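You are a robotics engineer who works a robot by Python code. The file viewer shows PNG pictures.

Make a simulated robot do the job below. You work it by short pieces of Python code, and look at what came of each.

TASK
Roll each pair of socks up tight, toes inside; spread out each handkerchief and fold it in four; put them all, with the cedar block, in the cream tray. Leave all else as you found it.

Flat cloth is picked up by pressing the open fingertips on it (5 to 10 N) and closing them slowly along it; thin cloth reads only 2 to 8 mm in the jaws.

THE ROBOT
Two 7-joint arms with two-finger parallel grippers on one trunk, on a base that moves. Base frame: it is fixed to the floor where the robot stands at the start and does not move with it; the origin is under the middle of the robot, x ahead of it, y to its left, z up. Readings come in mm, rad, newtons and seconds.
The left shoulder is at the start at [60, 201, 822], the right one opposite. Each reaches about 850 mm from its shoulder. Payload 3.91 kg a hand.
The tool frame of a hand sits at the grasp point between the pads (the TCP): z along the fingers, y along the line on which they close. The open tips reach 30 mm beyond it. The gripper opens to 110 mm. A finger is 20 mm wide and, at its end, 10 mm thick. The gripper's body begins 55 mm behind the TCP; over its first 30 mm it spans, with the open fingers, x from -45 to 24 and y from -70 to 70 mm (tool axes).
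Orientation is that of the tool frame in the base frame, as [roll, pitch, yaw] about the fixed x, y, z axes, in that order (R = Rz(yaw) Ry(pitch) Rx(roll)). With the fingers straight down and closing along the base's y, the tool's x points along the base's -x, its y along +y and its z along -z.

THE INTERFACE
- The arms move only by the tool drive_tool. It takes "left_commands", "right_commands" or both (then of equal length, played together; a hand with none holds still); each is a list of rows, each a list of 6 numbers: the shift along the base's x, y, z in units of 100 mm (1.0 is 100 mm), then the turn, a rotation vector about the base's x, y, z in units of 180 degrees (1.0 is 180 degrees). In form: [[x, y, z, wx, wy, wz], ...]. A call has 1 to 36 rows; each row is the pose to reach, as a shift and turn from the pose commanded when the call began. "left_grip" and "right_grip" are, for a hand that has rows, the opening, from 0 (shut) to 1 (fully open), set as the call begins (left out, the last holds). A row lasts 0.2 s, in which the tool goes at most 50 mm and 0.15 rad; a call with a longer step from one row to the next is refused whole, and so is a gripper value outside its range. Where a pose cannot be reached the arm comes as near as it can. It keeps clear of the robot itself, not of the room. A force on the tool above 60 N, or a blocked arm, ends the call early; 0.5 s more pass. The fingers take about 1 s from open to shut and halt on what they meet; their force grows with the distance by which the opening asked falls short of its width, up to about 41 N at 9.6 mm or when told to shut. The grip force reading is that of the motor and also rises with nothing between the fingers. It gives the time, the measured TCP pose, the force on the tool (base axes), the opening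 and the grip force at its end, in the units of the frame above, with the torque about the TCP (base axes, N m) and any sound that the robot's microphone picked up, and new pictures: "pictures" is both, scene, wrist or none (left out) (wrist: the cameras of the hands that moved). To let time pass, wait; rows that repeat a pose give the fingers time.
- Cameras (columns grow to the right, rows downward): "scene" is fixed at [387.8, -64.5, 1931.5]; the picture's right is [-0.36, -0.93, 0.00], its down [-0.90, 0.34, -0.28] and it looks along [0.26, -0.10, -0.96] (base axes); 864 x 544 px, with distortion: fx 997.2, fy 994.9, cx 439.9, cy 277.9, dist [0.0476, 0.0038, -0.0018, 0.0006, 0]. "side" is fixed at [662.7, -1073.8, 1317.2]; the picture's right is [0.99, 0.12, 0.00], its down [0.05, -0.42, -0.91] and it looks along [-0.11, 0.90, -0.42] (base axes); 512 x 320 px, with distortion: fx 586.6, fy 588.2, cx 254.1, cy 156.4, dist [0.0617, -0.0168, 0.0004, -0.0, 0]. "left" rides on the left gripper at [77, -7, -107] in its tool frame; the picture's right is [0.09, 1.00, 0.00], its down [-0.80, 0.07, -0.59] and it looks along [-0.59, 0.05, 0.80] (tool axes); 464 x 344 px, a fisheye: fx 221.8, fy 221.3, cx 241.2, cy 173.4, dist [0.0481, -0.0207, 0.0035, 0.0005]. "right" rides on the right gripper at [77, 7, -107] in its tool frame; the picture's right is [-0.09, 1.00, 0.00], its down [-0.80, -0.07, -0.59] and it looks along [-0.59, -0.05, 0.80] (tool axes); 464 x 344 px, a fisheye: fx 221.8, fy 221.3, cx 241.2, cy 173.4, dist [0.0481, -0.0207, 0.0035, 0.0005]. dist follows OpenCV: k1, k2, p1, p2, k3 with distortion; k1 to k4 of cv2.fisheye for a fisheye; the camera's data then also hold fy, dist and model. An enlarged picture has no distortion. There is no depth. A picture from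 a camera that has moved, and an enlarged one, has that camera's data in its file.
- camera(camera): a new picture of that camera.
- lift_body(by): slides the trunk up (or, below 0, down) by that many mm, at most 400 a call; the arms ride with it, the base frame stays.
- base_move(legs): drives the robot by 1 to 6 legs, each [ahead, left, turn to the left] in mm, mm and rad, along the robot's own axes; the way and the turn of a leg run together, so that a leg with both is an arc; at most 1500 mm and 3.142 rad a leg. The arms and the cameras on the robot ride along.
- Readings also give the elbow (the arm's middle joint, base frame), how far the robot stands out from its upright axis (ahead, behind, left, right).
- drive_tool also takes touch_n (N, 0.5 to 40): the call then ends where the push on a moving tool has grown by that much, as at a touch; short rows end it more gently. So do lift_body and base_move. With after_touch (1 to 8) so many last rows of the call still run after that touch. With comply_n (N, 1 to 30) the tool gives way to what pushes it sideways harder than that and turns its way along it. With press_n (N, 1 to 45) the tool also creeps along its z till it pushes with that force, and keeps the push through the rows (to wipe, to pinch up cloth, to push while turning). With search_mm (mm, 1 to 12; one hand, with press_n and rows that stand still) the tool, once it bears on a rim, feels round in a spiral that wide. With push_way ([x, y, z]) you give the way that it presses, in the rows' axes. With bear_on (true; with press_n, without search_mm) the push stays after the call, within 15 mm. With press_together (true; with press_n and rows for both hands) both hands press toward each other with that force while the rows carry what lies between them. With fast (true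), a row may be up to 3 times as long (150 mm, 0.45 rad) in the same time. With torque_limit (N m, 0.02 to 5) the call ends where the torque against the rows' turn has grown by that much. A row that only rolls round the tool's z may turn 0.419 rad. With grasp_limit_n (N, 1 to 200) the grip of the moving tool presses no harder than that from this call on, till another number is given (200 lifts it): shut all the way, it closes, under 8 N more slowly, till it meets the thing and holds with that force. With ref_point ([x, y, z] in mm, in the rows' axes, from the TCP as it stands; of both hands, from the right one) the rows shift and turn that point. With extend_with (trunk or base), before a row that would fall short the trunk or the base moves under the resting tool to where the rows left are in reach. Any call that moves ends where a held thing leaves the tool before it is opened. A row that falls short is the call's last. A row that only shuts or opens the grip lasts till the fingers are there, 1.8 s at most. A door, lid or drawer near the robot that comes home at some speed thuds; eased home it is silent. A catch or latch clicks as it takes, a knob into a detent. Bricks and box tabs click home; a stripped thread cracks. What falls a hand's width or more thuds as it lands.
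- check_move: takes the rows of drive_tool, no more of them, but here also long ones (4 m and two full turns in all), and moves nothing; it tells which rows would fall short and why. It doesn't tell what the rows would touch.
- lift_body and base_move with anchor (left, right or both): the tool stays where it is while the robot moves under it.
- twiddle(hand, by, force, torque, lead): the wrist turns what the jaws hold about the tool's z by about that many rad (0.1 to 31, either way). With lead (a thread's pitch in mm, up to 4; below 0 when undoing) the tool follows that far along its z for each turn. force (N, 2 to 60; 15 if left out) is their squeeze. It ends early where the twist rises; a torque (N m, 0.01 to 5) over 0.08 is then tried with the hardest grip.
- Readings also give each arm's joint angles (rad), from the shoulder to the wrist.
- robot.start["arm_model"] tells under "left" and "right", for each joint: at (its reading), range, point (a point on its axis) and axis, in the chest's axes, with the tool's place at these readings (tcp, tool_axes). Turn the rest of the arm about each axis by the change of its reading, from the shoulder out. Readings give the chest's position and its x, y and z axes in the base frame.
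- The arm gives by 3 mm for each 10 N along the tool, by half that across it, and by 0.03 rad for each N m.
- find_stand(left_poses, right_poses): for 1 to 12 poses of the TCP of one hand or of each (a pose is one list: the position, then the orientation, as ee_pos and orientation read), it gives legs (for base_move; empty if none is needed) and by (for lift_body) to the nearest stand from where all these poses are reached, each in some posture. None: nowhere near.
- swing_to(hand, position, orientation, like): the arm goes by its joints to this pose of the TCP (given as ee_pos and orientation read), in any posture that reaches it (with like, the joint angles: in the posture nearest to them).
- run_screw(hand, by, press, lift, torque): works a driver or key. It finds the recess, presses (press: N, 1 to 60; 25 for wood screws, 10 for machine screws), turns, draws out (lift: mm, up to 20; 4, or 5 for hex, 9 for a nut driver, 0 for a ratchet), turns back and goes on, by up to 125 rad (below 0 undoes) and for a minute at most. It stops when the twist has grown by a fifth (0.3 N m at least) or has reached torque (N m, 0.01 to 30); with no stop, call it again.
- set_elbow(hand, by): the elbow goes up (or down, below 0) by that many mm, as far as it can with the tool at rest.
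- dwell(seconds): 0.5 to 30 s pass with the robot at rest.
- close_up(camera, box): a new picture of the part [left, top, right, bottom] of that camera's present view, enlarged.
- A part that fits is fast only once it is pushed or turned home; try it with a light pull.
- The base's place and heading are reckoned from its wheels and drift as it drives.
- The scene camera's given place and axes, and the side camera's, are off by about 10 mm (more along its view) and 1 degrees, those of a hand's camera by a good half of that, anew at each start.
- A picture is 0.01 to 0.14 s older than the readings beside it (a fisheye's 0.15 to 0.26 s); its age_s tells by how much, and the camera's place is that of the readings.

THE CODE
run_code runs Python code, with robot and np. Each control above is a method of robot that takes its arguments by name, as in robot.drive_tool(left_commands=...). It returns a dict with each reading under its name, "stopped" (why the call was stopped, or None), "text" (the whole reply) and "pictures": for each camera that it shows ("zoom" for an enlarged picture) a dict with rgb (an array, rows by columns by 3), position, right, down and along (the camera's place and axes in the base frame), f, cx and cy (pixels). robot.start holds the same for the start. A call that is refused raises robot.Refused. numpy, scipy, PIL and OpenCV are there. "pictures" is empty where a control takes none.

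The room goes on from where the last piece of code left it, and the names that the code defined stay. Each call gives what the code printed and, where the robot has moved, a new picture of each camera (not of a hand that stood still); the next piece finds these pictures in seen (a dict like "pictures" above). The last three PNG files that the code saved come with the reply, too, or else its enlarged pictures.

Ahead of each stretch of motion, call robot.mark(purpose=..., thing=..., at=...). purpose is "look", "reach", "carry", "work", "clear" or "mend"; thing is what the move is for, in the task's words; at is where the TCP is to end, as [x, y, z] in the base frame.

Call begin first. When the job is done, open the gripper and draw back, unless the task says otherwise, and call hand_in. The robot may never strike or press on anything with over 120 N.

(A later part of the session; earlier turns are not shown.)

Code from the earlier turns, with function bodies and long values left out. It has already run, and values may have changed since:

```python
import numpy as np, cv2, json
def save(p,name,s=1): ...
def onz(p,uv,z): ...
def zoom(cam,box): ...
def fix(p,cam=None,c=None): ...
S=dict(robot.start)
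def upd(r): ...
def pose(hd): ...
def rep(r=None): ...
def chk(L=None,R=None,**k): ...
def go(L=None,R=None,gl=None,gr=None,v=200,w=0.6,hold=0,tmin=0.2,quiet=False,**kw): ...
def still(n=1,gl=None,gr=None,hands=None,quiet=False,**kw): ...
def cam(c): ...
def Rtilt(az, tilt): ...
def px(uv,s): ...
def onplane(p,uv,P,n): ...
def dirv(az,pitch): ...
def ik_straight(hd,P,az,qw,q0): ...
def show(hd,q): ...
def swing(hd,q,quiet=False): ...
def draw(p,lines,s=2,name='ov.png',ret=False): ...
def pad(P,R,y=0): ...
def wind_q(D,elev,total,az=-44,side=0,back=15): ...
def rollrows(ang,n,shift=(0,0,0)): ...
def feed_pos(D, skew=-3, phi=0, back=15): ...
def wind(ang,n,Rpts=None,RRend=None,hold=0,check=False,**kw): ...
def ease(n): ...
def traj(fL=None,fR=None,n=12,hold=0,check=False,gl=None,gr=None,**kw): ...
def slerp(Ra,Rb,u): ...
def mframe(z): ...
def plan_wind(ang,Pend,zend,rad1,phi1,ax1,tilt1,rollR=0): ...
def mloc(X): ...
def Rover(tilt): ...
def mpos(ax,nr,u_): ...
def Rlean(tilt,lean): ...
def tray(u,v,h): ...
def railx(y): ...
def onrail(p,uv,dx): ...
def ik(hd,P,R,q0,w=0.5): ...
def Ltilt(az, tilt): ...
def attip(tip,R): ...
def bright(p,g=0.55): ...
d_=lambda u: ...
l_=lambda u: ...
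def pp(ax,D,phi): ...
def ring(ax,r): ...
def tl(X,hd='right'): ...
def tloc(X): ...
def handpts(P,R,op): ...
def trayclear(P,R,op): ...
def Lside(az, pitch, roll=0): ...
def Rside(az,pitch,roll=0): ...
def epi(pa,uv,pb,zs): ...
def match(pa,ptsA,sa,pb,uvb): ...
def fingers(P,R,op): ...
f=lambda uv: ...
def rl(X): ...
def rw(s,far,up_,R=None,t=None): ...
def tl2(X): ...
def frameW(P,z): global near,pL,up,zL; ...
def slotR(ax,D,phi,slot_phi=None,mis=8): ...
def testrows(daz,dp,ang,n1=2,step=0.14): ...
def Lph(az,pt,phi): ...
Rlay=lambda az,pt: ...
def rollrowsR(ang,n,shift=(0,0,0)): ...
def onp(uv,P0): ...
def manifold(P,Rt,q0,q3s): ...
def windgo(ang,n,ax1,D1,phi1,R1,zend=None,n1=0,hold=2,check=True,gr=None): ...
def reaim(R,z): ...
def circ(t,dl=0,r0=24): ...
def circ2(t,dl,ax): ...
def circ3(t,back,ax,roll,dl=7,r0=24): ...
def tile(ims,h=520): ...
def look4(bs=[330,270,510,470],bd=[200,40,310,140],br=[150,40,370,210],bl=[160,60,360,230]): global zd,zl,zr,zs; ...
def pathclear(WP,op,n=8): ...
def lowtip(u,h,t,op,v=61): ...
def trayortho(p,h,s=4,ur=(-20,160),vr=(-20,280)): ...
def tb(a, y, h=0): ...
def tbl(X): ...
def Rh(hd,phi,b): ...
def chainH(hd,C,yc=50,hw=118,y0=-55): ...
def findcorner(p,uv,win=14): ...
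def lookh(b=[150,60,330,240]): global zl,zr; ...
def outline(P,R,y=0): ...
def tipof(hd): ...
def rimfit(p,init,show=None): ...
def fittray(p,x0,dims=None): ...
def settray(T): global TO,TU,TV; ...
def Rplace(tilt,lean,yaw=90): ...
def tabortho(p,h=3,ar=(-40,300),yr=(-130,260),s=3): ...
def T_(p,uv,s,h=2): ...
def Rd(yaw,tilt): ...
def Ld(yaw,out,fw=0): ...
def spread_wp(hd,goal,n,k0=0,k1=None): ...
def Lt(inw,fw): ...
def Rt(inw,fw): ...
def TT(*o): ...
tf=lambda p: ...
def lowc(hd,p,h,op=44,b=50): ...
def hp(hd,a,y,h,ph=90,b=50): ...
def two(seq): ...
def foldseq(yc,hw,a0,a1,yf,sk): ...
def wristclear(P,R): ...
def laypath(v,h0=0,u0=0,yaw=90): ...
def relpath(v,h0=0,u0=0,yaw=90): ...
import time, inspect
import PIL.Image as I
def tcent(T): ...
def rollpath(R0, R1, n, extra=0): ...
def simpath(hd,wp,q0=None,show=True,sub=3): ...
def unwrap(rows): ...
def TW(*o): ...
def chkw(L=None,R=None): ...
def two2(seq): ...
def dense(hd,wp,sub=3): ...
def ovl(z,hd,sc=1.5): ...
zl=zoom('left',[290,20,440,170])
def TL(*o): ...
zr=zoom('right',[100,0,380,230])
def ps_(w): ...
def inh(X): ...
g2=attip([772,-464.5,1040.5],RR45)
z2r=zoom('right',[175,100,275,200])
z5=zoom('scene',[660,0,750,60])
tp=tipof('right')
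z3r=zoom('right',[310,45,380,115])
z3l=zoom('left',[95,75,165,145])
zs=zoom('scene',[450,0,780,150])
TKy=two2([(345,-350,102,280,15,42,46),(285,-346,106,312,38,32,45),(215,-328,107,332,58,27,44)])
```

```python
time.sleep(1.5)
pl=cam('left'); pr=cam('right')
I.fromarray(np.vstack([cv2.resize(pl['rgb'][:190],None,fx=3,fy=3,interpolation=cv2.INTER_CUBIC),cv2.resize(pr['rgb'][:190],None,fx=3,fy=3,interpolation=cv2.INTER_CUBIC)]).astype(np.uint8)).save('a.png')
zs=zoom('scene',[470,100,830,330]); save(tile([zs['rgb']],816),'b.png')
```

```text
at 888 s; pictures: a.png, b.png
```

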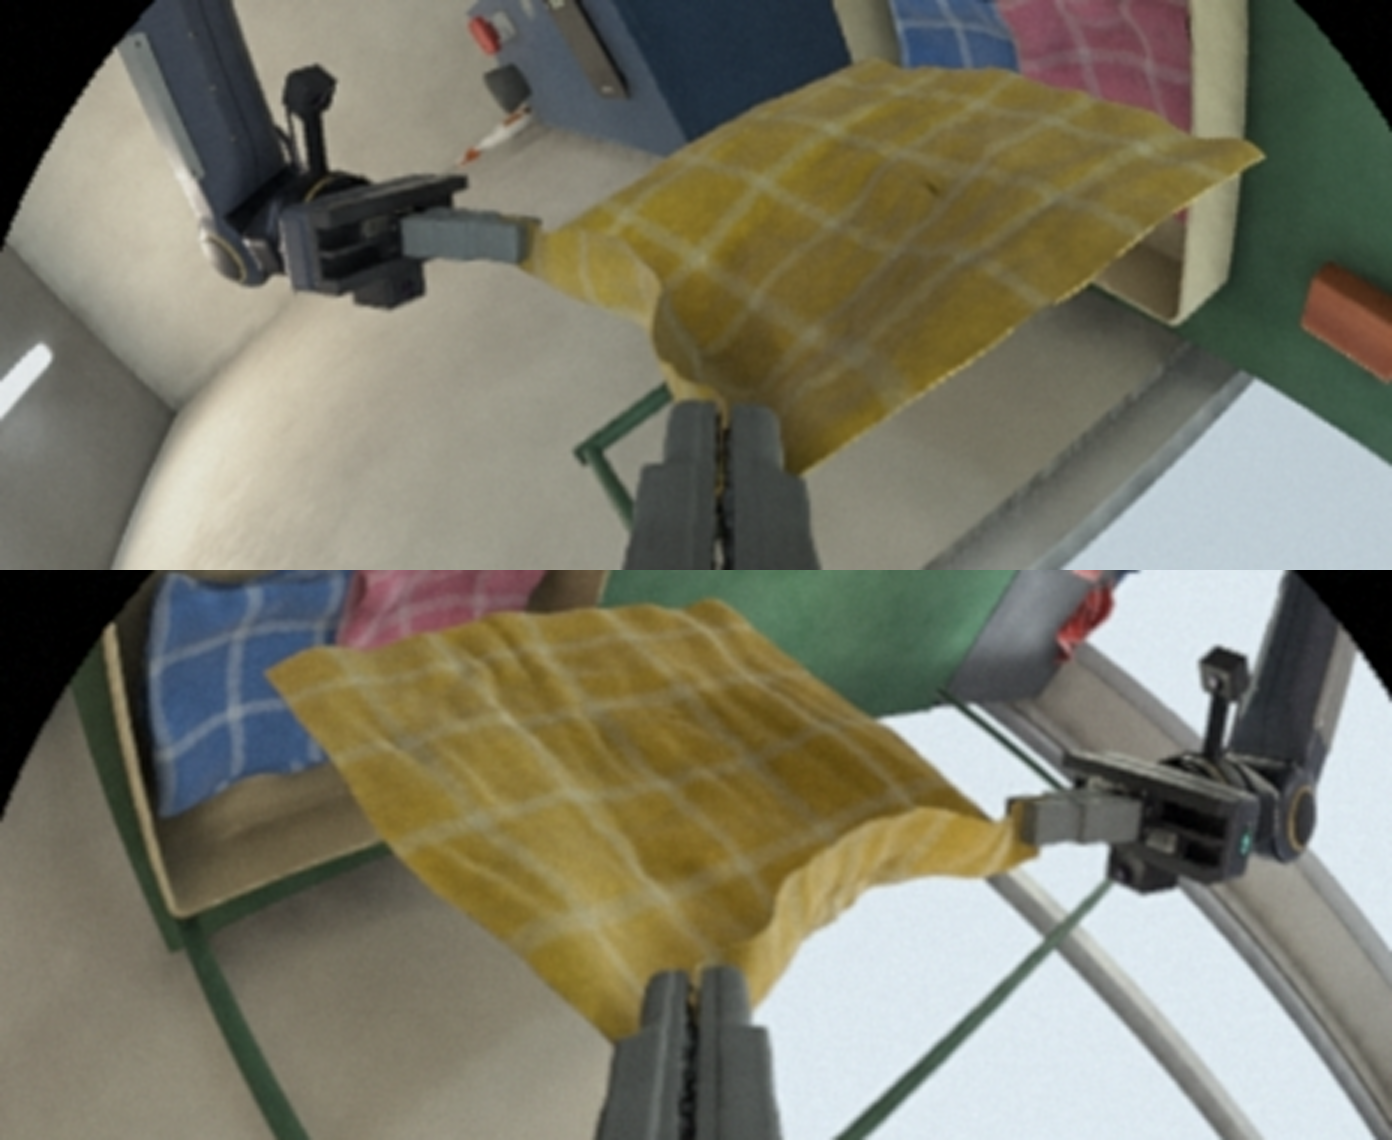

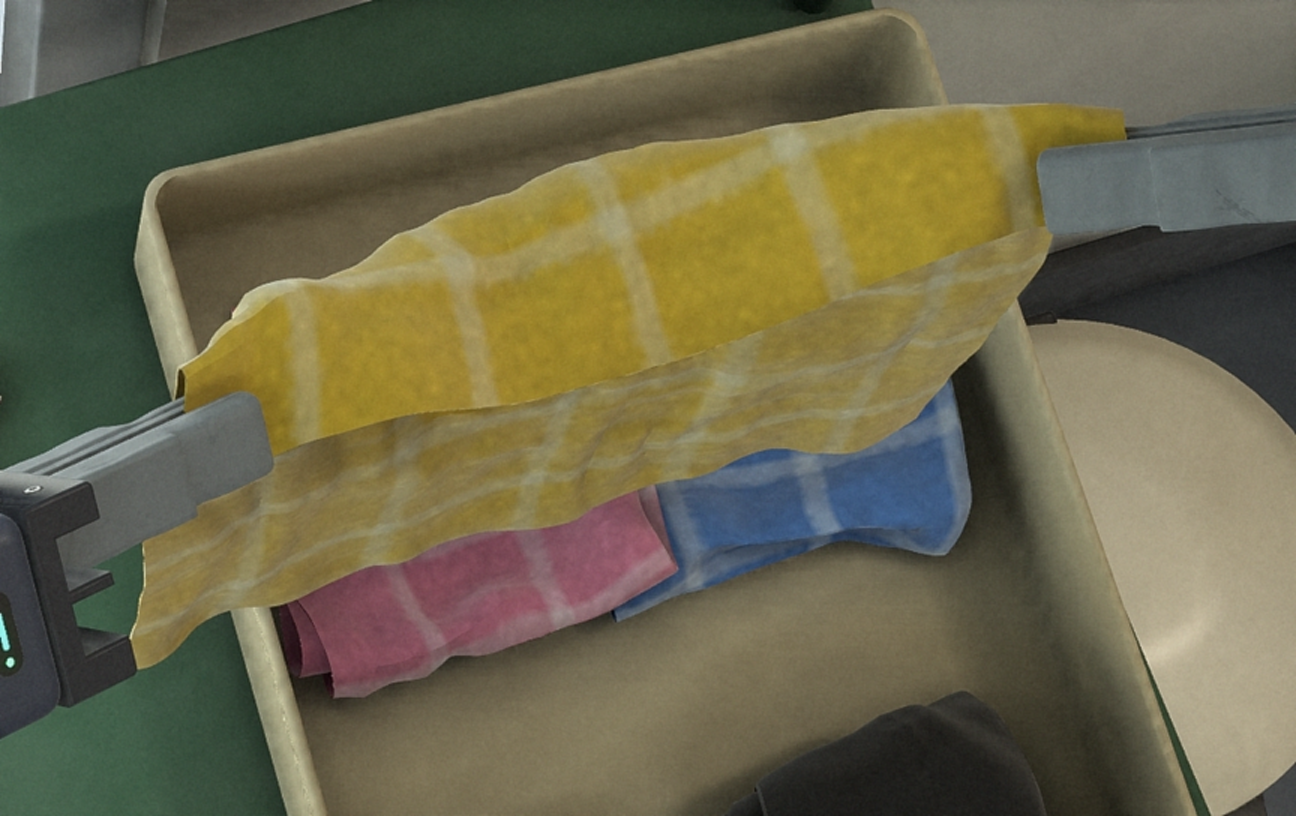

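```python
a_=TT((pl,(873,58),3),(pr,(265,673-570),3)); b_=TT((pl,(1266,156),3),(pr,(715,598-570),3))
print(a_,b_,np.linalg.norm(a_[0]-b_[0]))
print([T_(zs,uv,1.5,328) for uv in[(308,443),(486,406),(660,360),(840,295),(1028,235)]])
if min(a_[0][2],b_[0][2])>68:
    robot.mark(purpose='carry',thing='yellow handkerchief',at=tb(275,0,305).round().tolist())
    r=upd(robot.base_move(legs=[[0,229,-0.006]])); rep(); print(S['robot x, y, heading'],S['chest position'])
```

```text
(array([ 234., -465.,   89.]), [2.5, 2.5]) (array([ 229., -206.,  104.]), [9.8, 9.8]) 259.4821766518849
[array([ 208., -240.,  328.]), array([ 204., -285.,  328.]), array([ 203., -330.,  328.]), array([ 205., -379.,  328.]), array([ 206., -429.,  328.])]
t=889.6 stop=None
 L p=[606.1, 20.5, 1110.1] z=[0.19, -0.91, -0.38] x=[-0.85, 0.05, -0.53] F=[1.3, 0.6, -0.6] open=1.7 gf=41.1 q=[0.27, 0.44, 1.07, 1.27, 0.14, 0.97, 0.13]
 R p=[588.1, -241.3, 1117.1] z=[0.41, 0.7, -0.58] x=[-0.84, 0.05, -0.53] F=[-1.1, -0.7, -1.0] open=1.7 gf=41.2 q=[-0.08, 0.12, -0.39, 1.01, 0.64, 1.68, -0.4]
[135.6, 54.3, -0.005] [135.7, 51.7, 822.2]
at 890 s; pictures: scene, right, left, side
```

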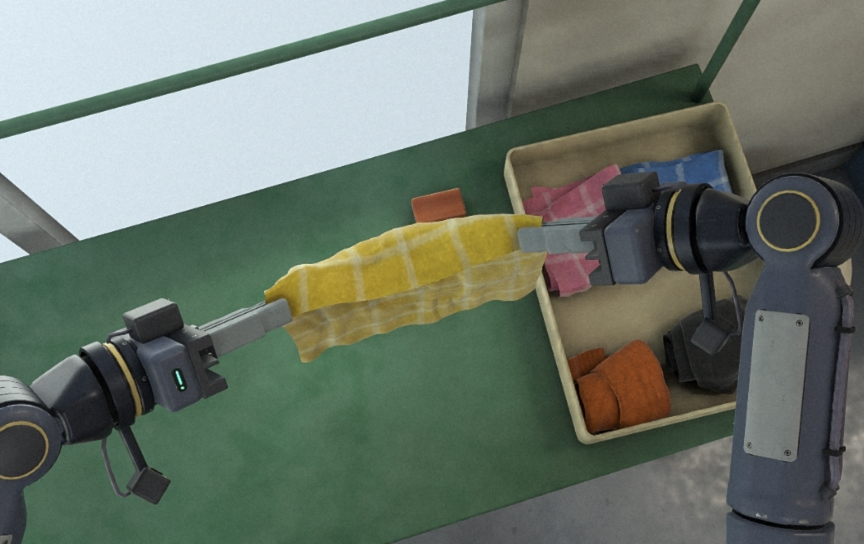

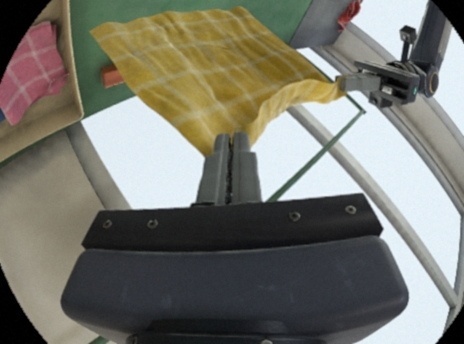

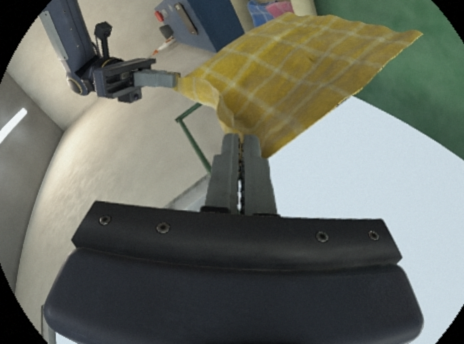

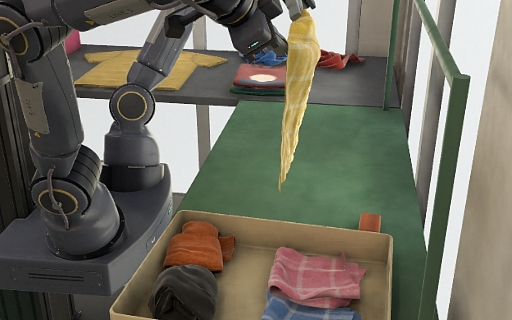

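```python
print(tbl(tipof('left')),tbl(tipof('right')))
yc=120
W1=two2([(240,10,109,318,66,26,34),(275,yc,111,292,75,25,25)])
chkw(dense('left',W1['L']),dense('right',W1['R']))
robot.mark(purpose='carry',thing='yellow handkerchief',at=W1['R'][-1][0].round().tolist())
go(**W1,v=120)
```

```text
[204.   4. 332.] [ 203. -210.  333.]
every row is in reach
t=893.7 stop=None
 L p=[692.4, 244.4, 1071.0] z=[0.06, -0.91, -0.41] x=[-0.97, 0.05, -0.26] F=[1.6, 0.3, -0.4] open=1.7 gf=40.8 q=[0.45, 0.69, 0.96, 0.68, 0.19, 1.67, 0.1]
 R p=[678.9, -30.8, 1070.9] z=[0.15, 0.9, -0.41] x=[-0.97, 0.05, -0.26] F=[-1.1, -0.5, -1.0] open=1.7 gf=40.9 q=[-0.24, 0.44, -0.21, 1.03, 0.86, 1.44, -0.1]
at 894 s; pictures: scene, right, left, side
```

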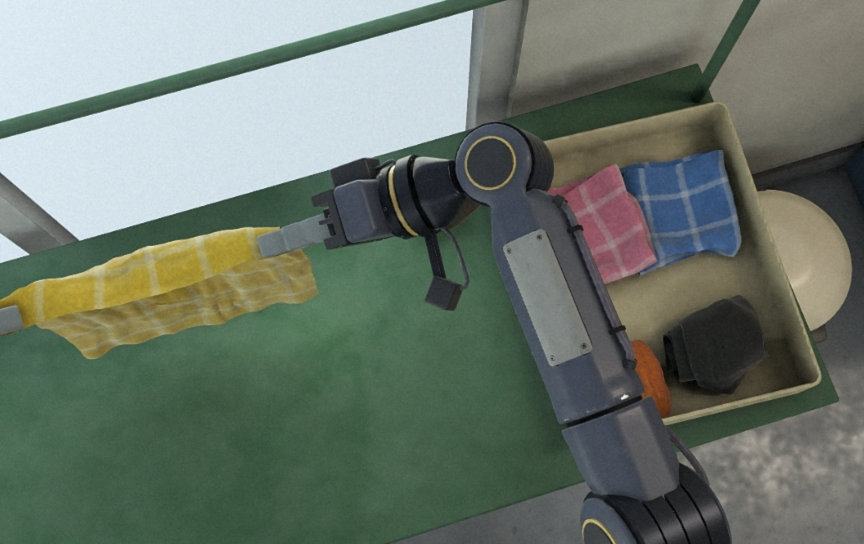

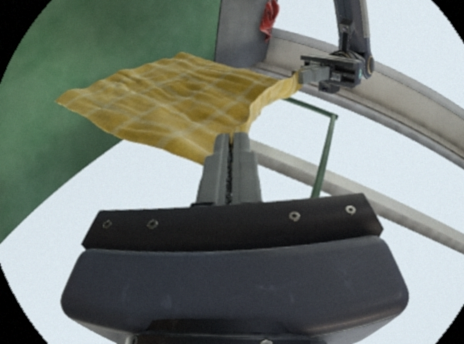

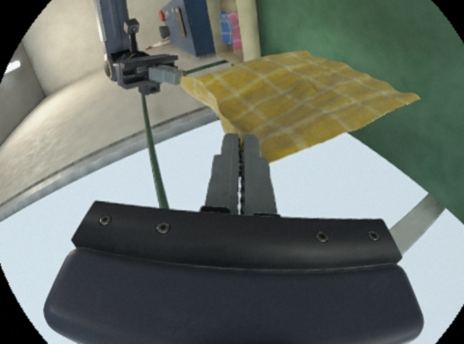

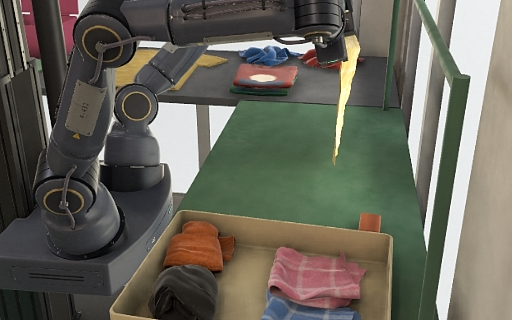

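```python
time.sleep(1.0)
zs=zoom('scene',[0,180,380,420]); save(tile([zs['rgb']],816),'b.png')
pl=cam('left'); pr=cam('right')
I.fromarray(np.vstack([cv2.resize(pl['rgb'][:190],None,fx=3,fy=3,interpolation=cv2.INTER_CUBIC),cv2.resize(pr['rgb'][:190],None,fx=3,fy=3,interpolation=cv2.INTER_CUBIC)]).astype(np.uint8)).save('a.png')
```

```text
at 894 s; pictures: b.png, a.png
```

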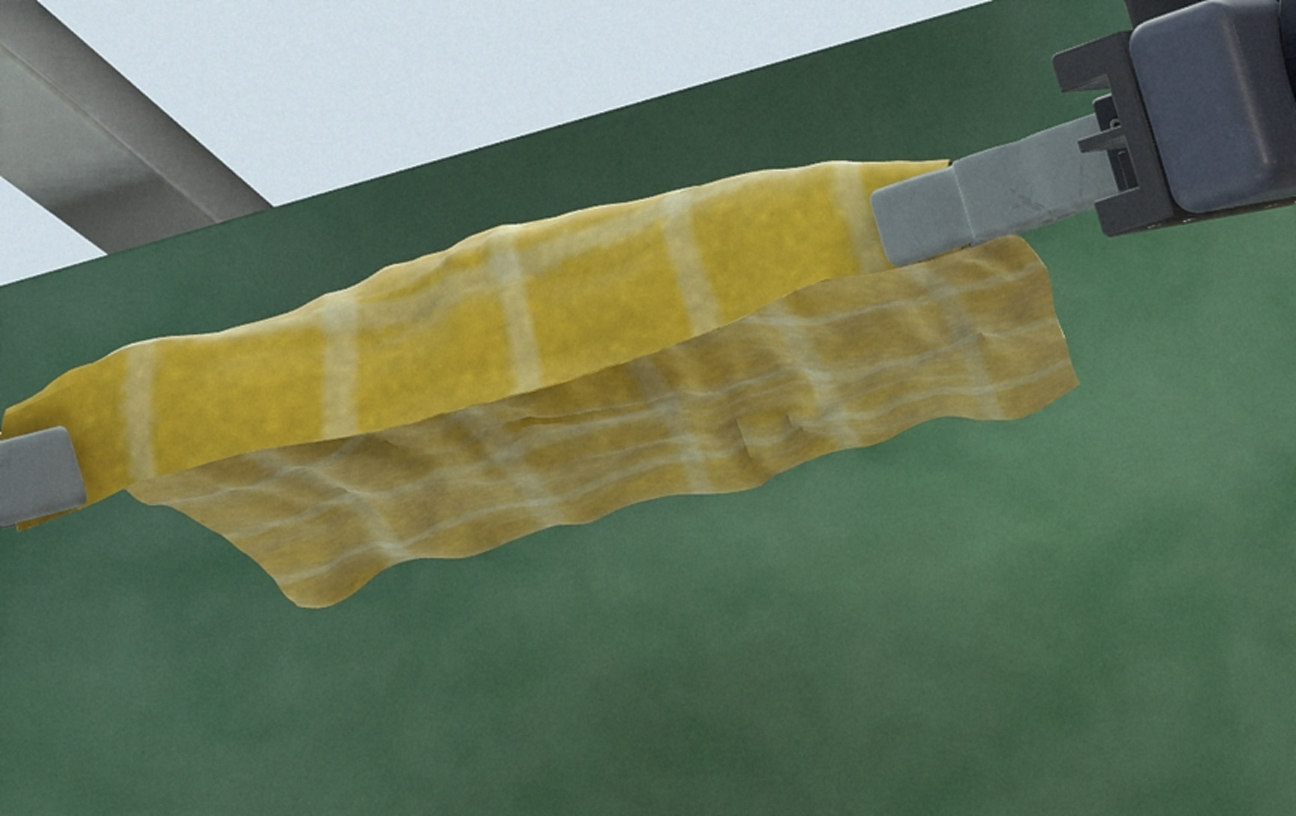

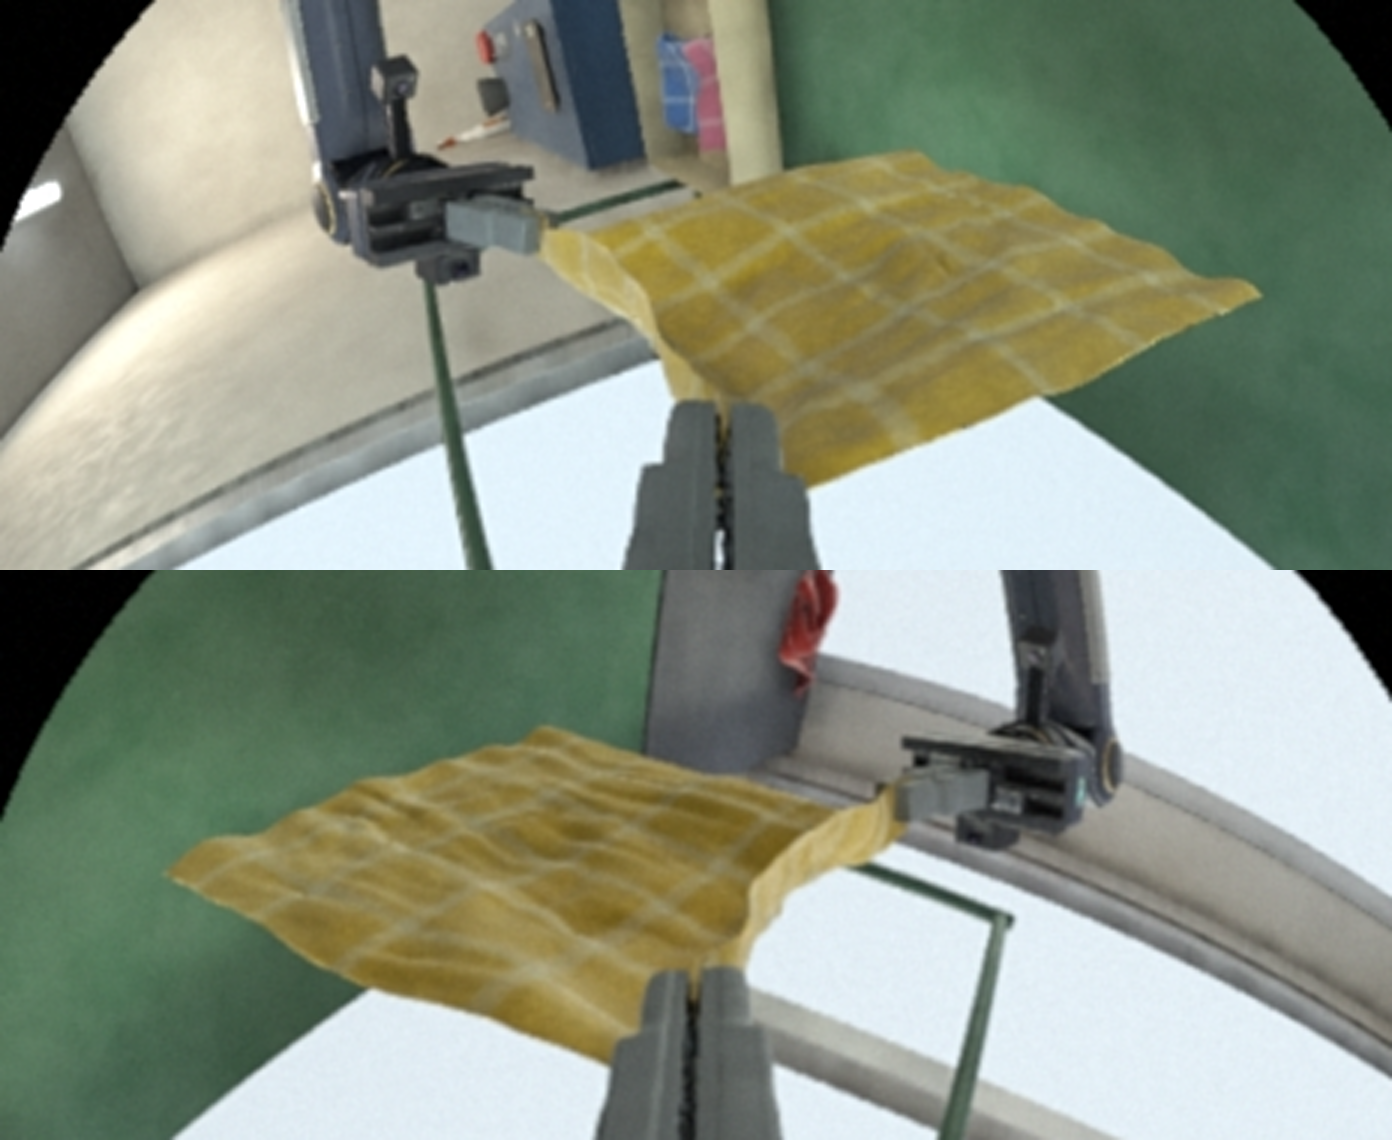

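```python
def at(uv,z=1068): return onz(fix(zs),px(uv,1.5),z)
oldR=(at((878,187))+at((897,258)))/2; newR=(at((871,193))+at((891,267)))/2
oldL=(at((65,432))+at((85,507)))/2; newL=(at((67,428))+at((87,503)))/2
tR_old=np.array([680.1,-36.2,1071.2])+30*np.array([.16,.9,-.41]); tL_old=np.array([692.1,243.1,1070.8])+30*np.array([.07,-.91,-.41])
print('R true shift',(newR-oldR).round(1),'told',(tipof('right')-tR_old).round(1)); print('L true shift',(newL-oldL).round(1),'told',(tipof('left')-tL_old).round(1))
a_=TT((pl,(918,152),3),(pr,(165,875-570),3),(zs,(1079,383),1.5)); b_=TT((pl,(1263,295),3),(pr,(540,726-570),3))
print(a_,b_,np.linalg.norm(a_[0]-b_[0]))
```

```text
R true shift [-1.4  2.2  0. ] told [-1.4  5.3 -0.4]
L true shift [ 0.9 -0.7  0. ] told [0.  1.3 0.3]
(array([291., -13.,  38.]), [3.6, 3.7, 3.8]) (array([286., 245.,  56.]), [2.6, 2.6]) 258.67547235870666
at 894 s; pictures: none, as the robot has not moved
```

```python
yc=120
LD=two([(a,y,hw,h,ph,b) for a,y,hw,h,ph,b in [(292,120,113,264,82,25),(262,yc,113,230,92,27),(212,yc,113,194,102,30),(140,yc,113,125,110,34),(70,yc,113,58,106,39),(20,yc,113,21,96,44),(-16,yc,113,12,90,45)]])
r=chk(**LD,v=110)
robot.mark(purpose='work',thing='spread out yellow handkerchief',at=LD['R'][-1][0].round().tolist())
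go(**LD,v=[80,90,110,120,120,100,70])
p=cam('scene'); save(tabortho(p,3,(-20,300),(-60,300),3),'a.png')
```

```text
21 rows: every row is in reach
t=899.3 stop=None
 L p=[404.8, 254.8, 800.2] z=[-0.04, -0.71, -0.71] x=[-1.0, 0.05, -0.0] F=[1.4, 0.3, -0.3] open=1.7 gf=40.7 q=[1.34, -0.12, 0.86, 2.22, 0.48, 1.27, -0.74]
 R p=[390.1, -14.1, 801.0] z=[0.04, 0.71, -0.71] x=[-1.0, 0.05, -0.0] F=[-1.0, -0.1, -0.9] open=1.7 gf=41.4 q=[-0.39, -0.1, -0.21, 2.44, 0.6, 0.76, -0.2]
at 899 s; pictures: scene, right, left, side, a.png
```

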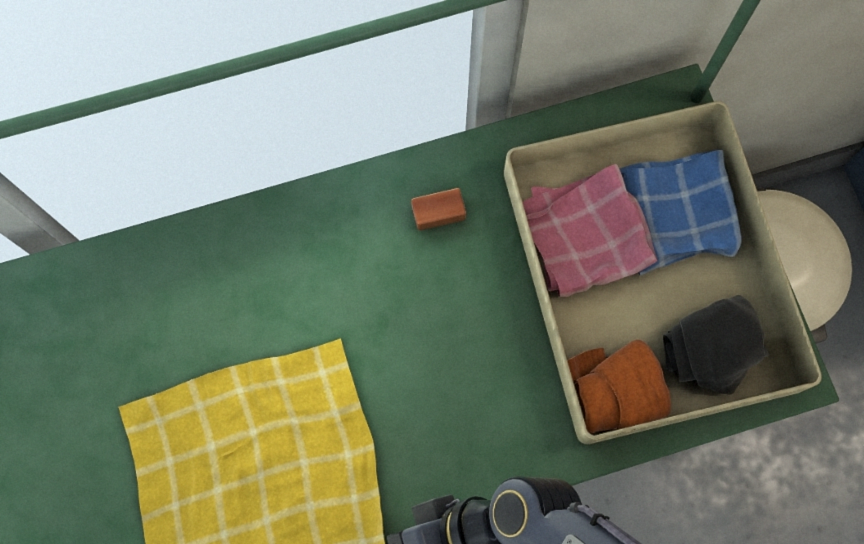

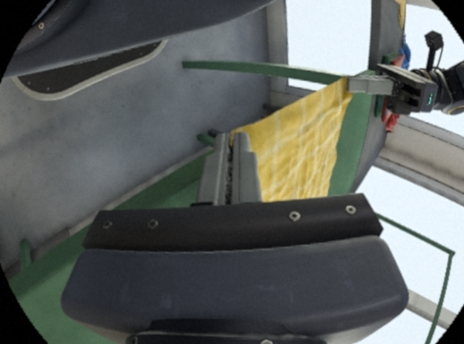

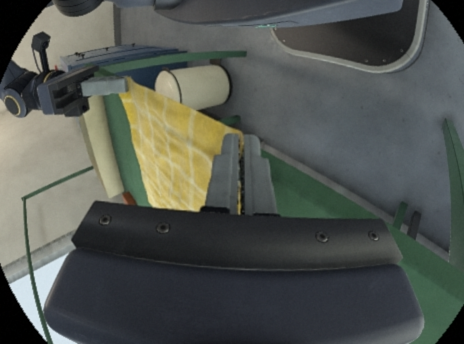

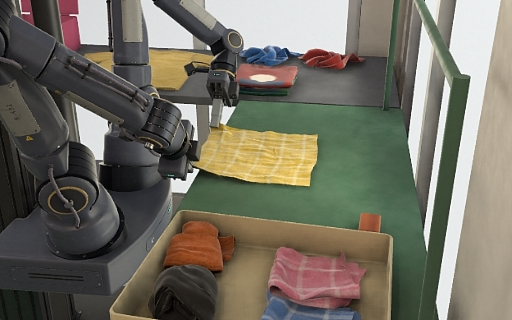

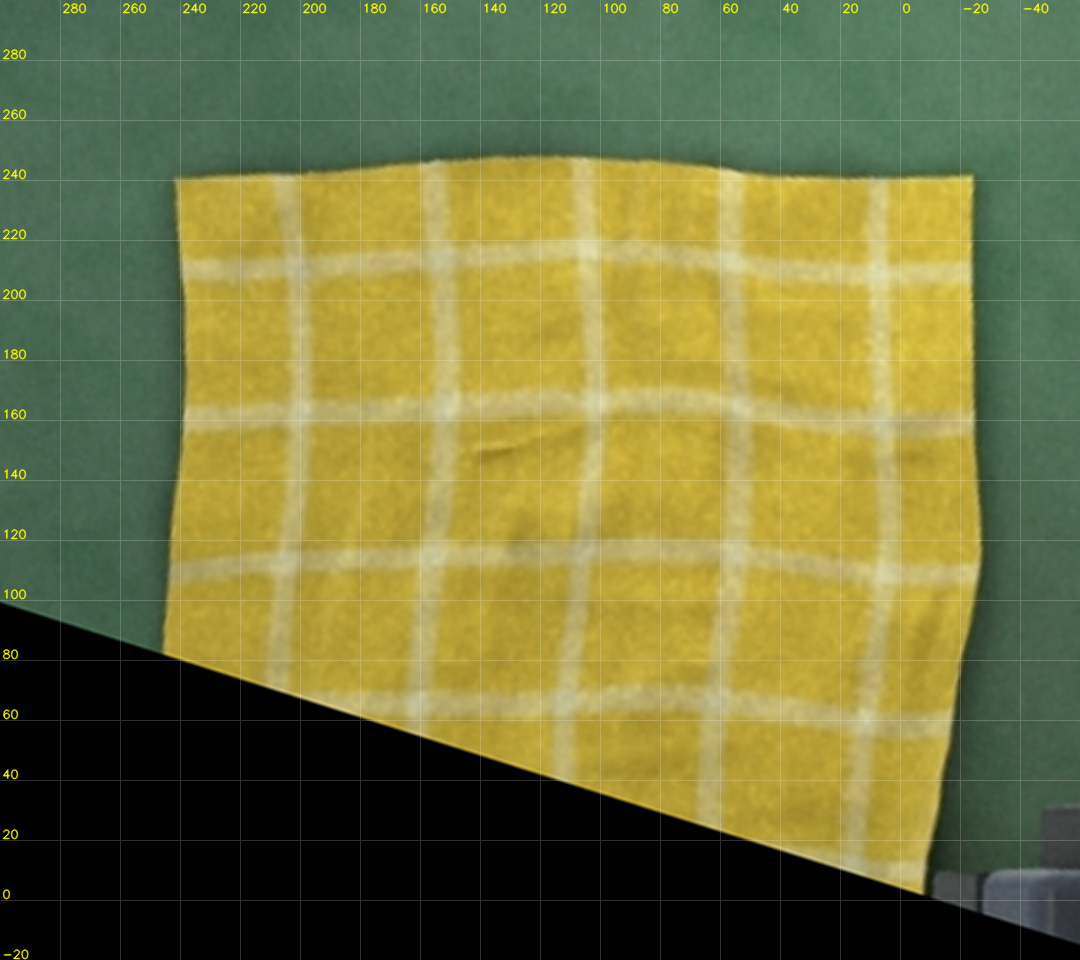

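```python
W=two([(-16,120,112,1,90,47)])
robot.mark(purpose='work',thing='spread out yellow handkerchief',at=W['R'][-1][0].round().tolist())
go(**W,gl=50,gr=50,v=30,hold=6)
lookh([150,50,330,230]); z3r=zoom('right',[315,50,385,120]); z3l=zoom('left',[90,55,160,125]); save(tile([z3r['rgb'],z3l['rgb']],696),'b.png')
p=cam('scene'); save(tabortho(p,3,(-20,300),(-60,300),3),'c.png')
```

```text
t=901.9 stop=None
 L p=[405.0, 252.6, 789.5] z=[-0.03, -0.68, -0.73] x=[-1.0, 0.05, -0.0] F=[1.4, 0.2, -0.3] open=50.5 gf=0.0 q=[1.33, -0.1, 0.88, 2.25, 0.45, 1.21, -0.72]
 R p=[392.1, -11.4, 789.2] z=[0.03, 0.68, -0.73] x=[-1.0, 0.05, 0.0] F=[-1.2, 0.2, -0.4] open=50.5 gf=0.0 q=[-0.4, -0.06, -0.2, 2.44, 0.58, 0.73, -0.19]
at 902 s; pictures: scene, right, left, side, a.png, b.png, c.png
```

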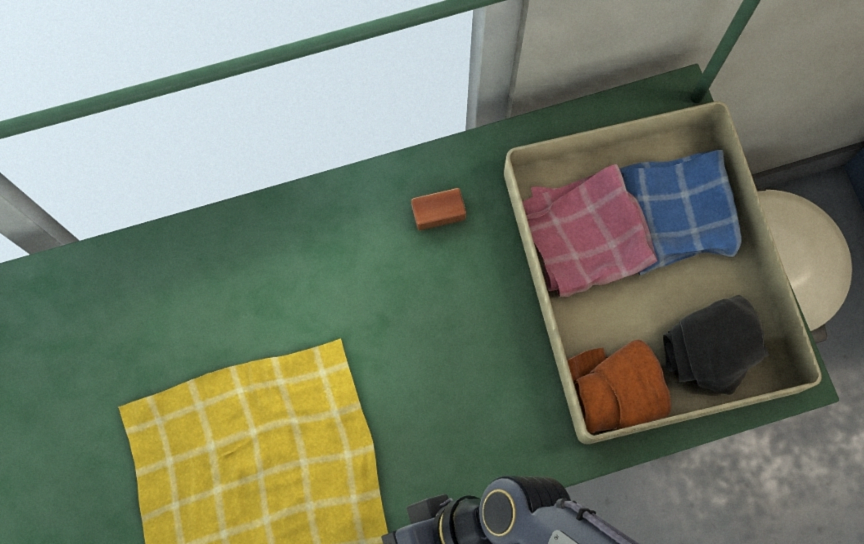

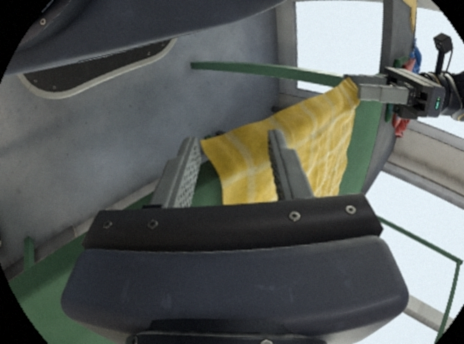

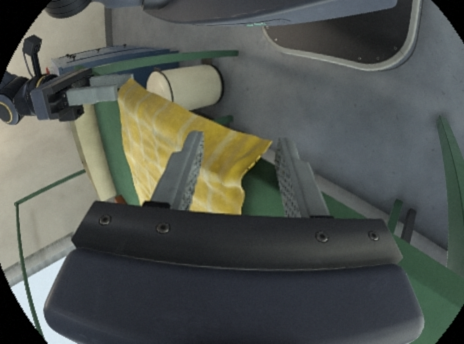

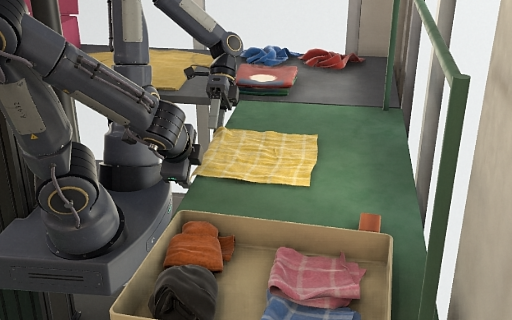

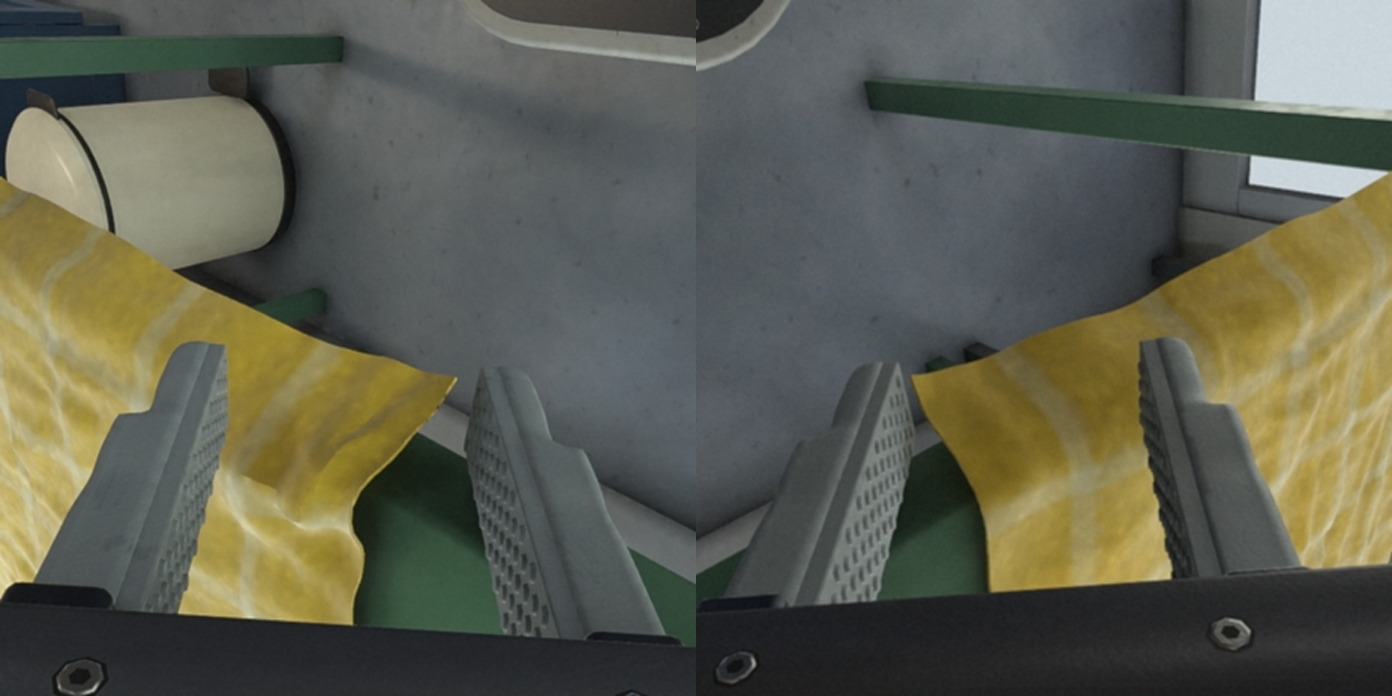

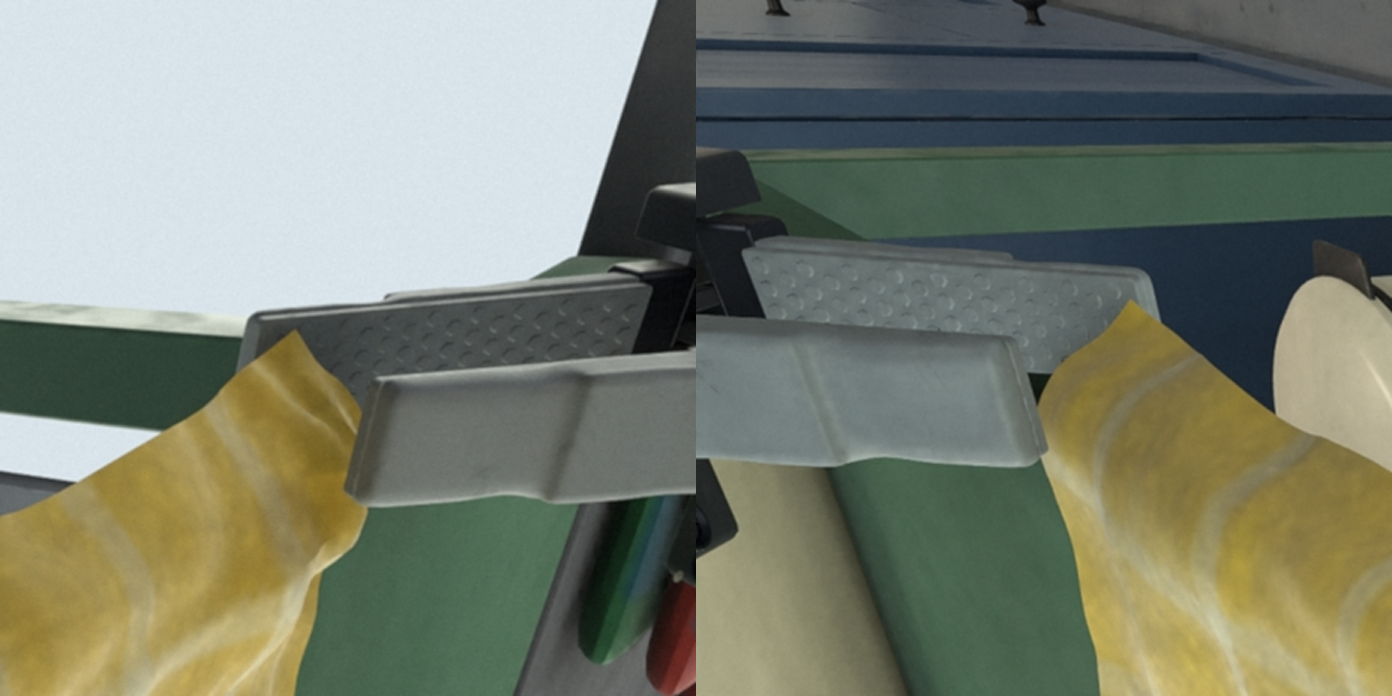

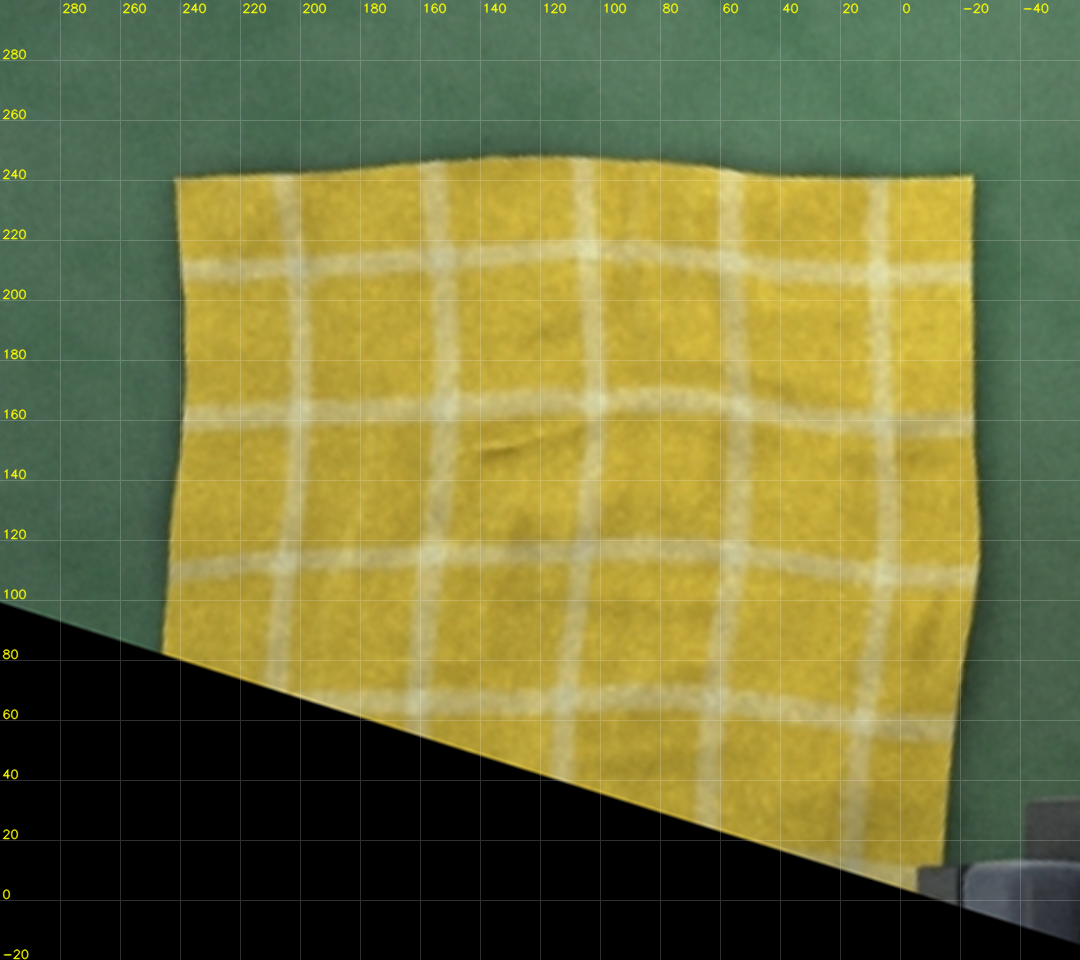

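```python
print('L',TT((zl,(457,377),1.5),(z3r,(297,330),1.5)),'R',TT((zr,(912-696,375),1.5),(z3l,(1131-696,300),1.5)))
print('L stripe',TT((zl,(325,345),1.5),(z3r,(215,398),1.5)),'R stripe',TT((zr,(1005-696,352),1.5),(z3l,(1200-696,354),1.5)))
print('edge at table', T_(zl,(354,510),1.5,3),T_(zr,(985-696,520),1.5,3))
```

```text
L (array([-25., 250., -10.]), [0.1, 0.1]) R (array([-22.,  -9., -17.]), [0.5, 0.5])
L stripe (array([-19., 215.,  -9.]), [0.8, 0.8]) R stripe (array([-17.,  17., -17.]), [0.8, 0.8])
edge at table [  9. 238.   3.] [  9. -10.   3.]
at 902 s; pictures: none, as the robot has not moved
```

```python
A=dict(L=[hp('left',-16,222,-7,90,50)],R=[hp('right',-16,17,-15,90,50)])
B=dict(L=[hp('left',-16,226,4,90,48)],R=[hp('right',-16,12,3,90,48)])
robot.mark(purpose='reach',thing='yellow handkerchief',at=B['R'][0][0].round().tolist())
go(**A,gl=60,gr=62,v=35,quiet=True)
go(**B,gl=0,gr=0,v=24,hold=2)
z3r=zoom('right',[310,50,380,120]); z3l=zoom('left',[95,55,165,125]); save(tile([z3r['rgb'],z3l['rgb']],696),'a.png')
p=cam('scene'); save(tabortho(p,3,(-20,300),(-60,300),3),'c.png')
```

```text
t=904.5 stop=None
 L p=[404.4, 247.0, 793.3] z=[-0.03, -0.67, -0.74] x=[-1.0, 0.05, 0.0] F=[1.2, 0.3, -0.3] open=1.7 gf=40.9 q=[1.36, -0.14, 0.93, 2.25, 0.48, 1.23, -0.71]
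 R p=[391.3, -8.1, 792.0] z=[0.04, 0.67, -0.74] x=[-1.0, 0.05, -0.0] F=[-0.6, -0.2, -0.6] open=0.7 gf=40.8 q=[-0.42, -0.07, -0.17, 2.44, 0.55, 0.71, -0.12]
at 905 s; pictures: scene, right, left, side, a.png, c.png
```

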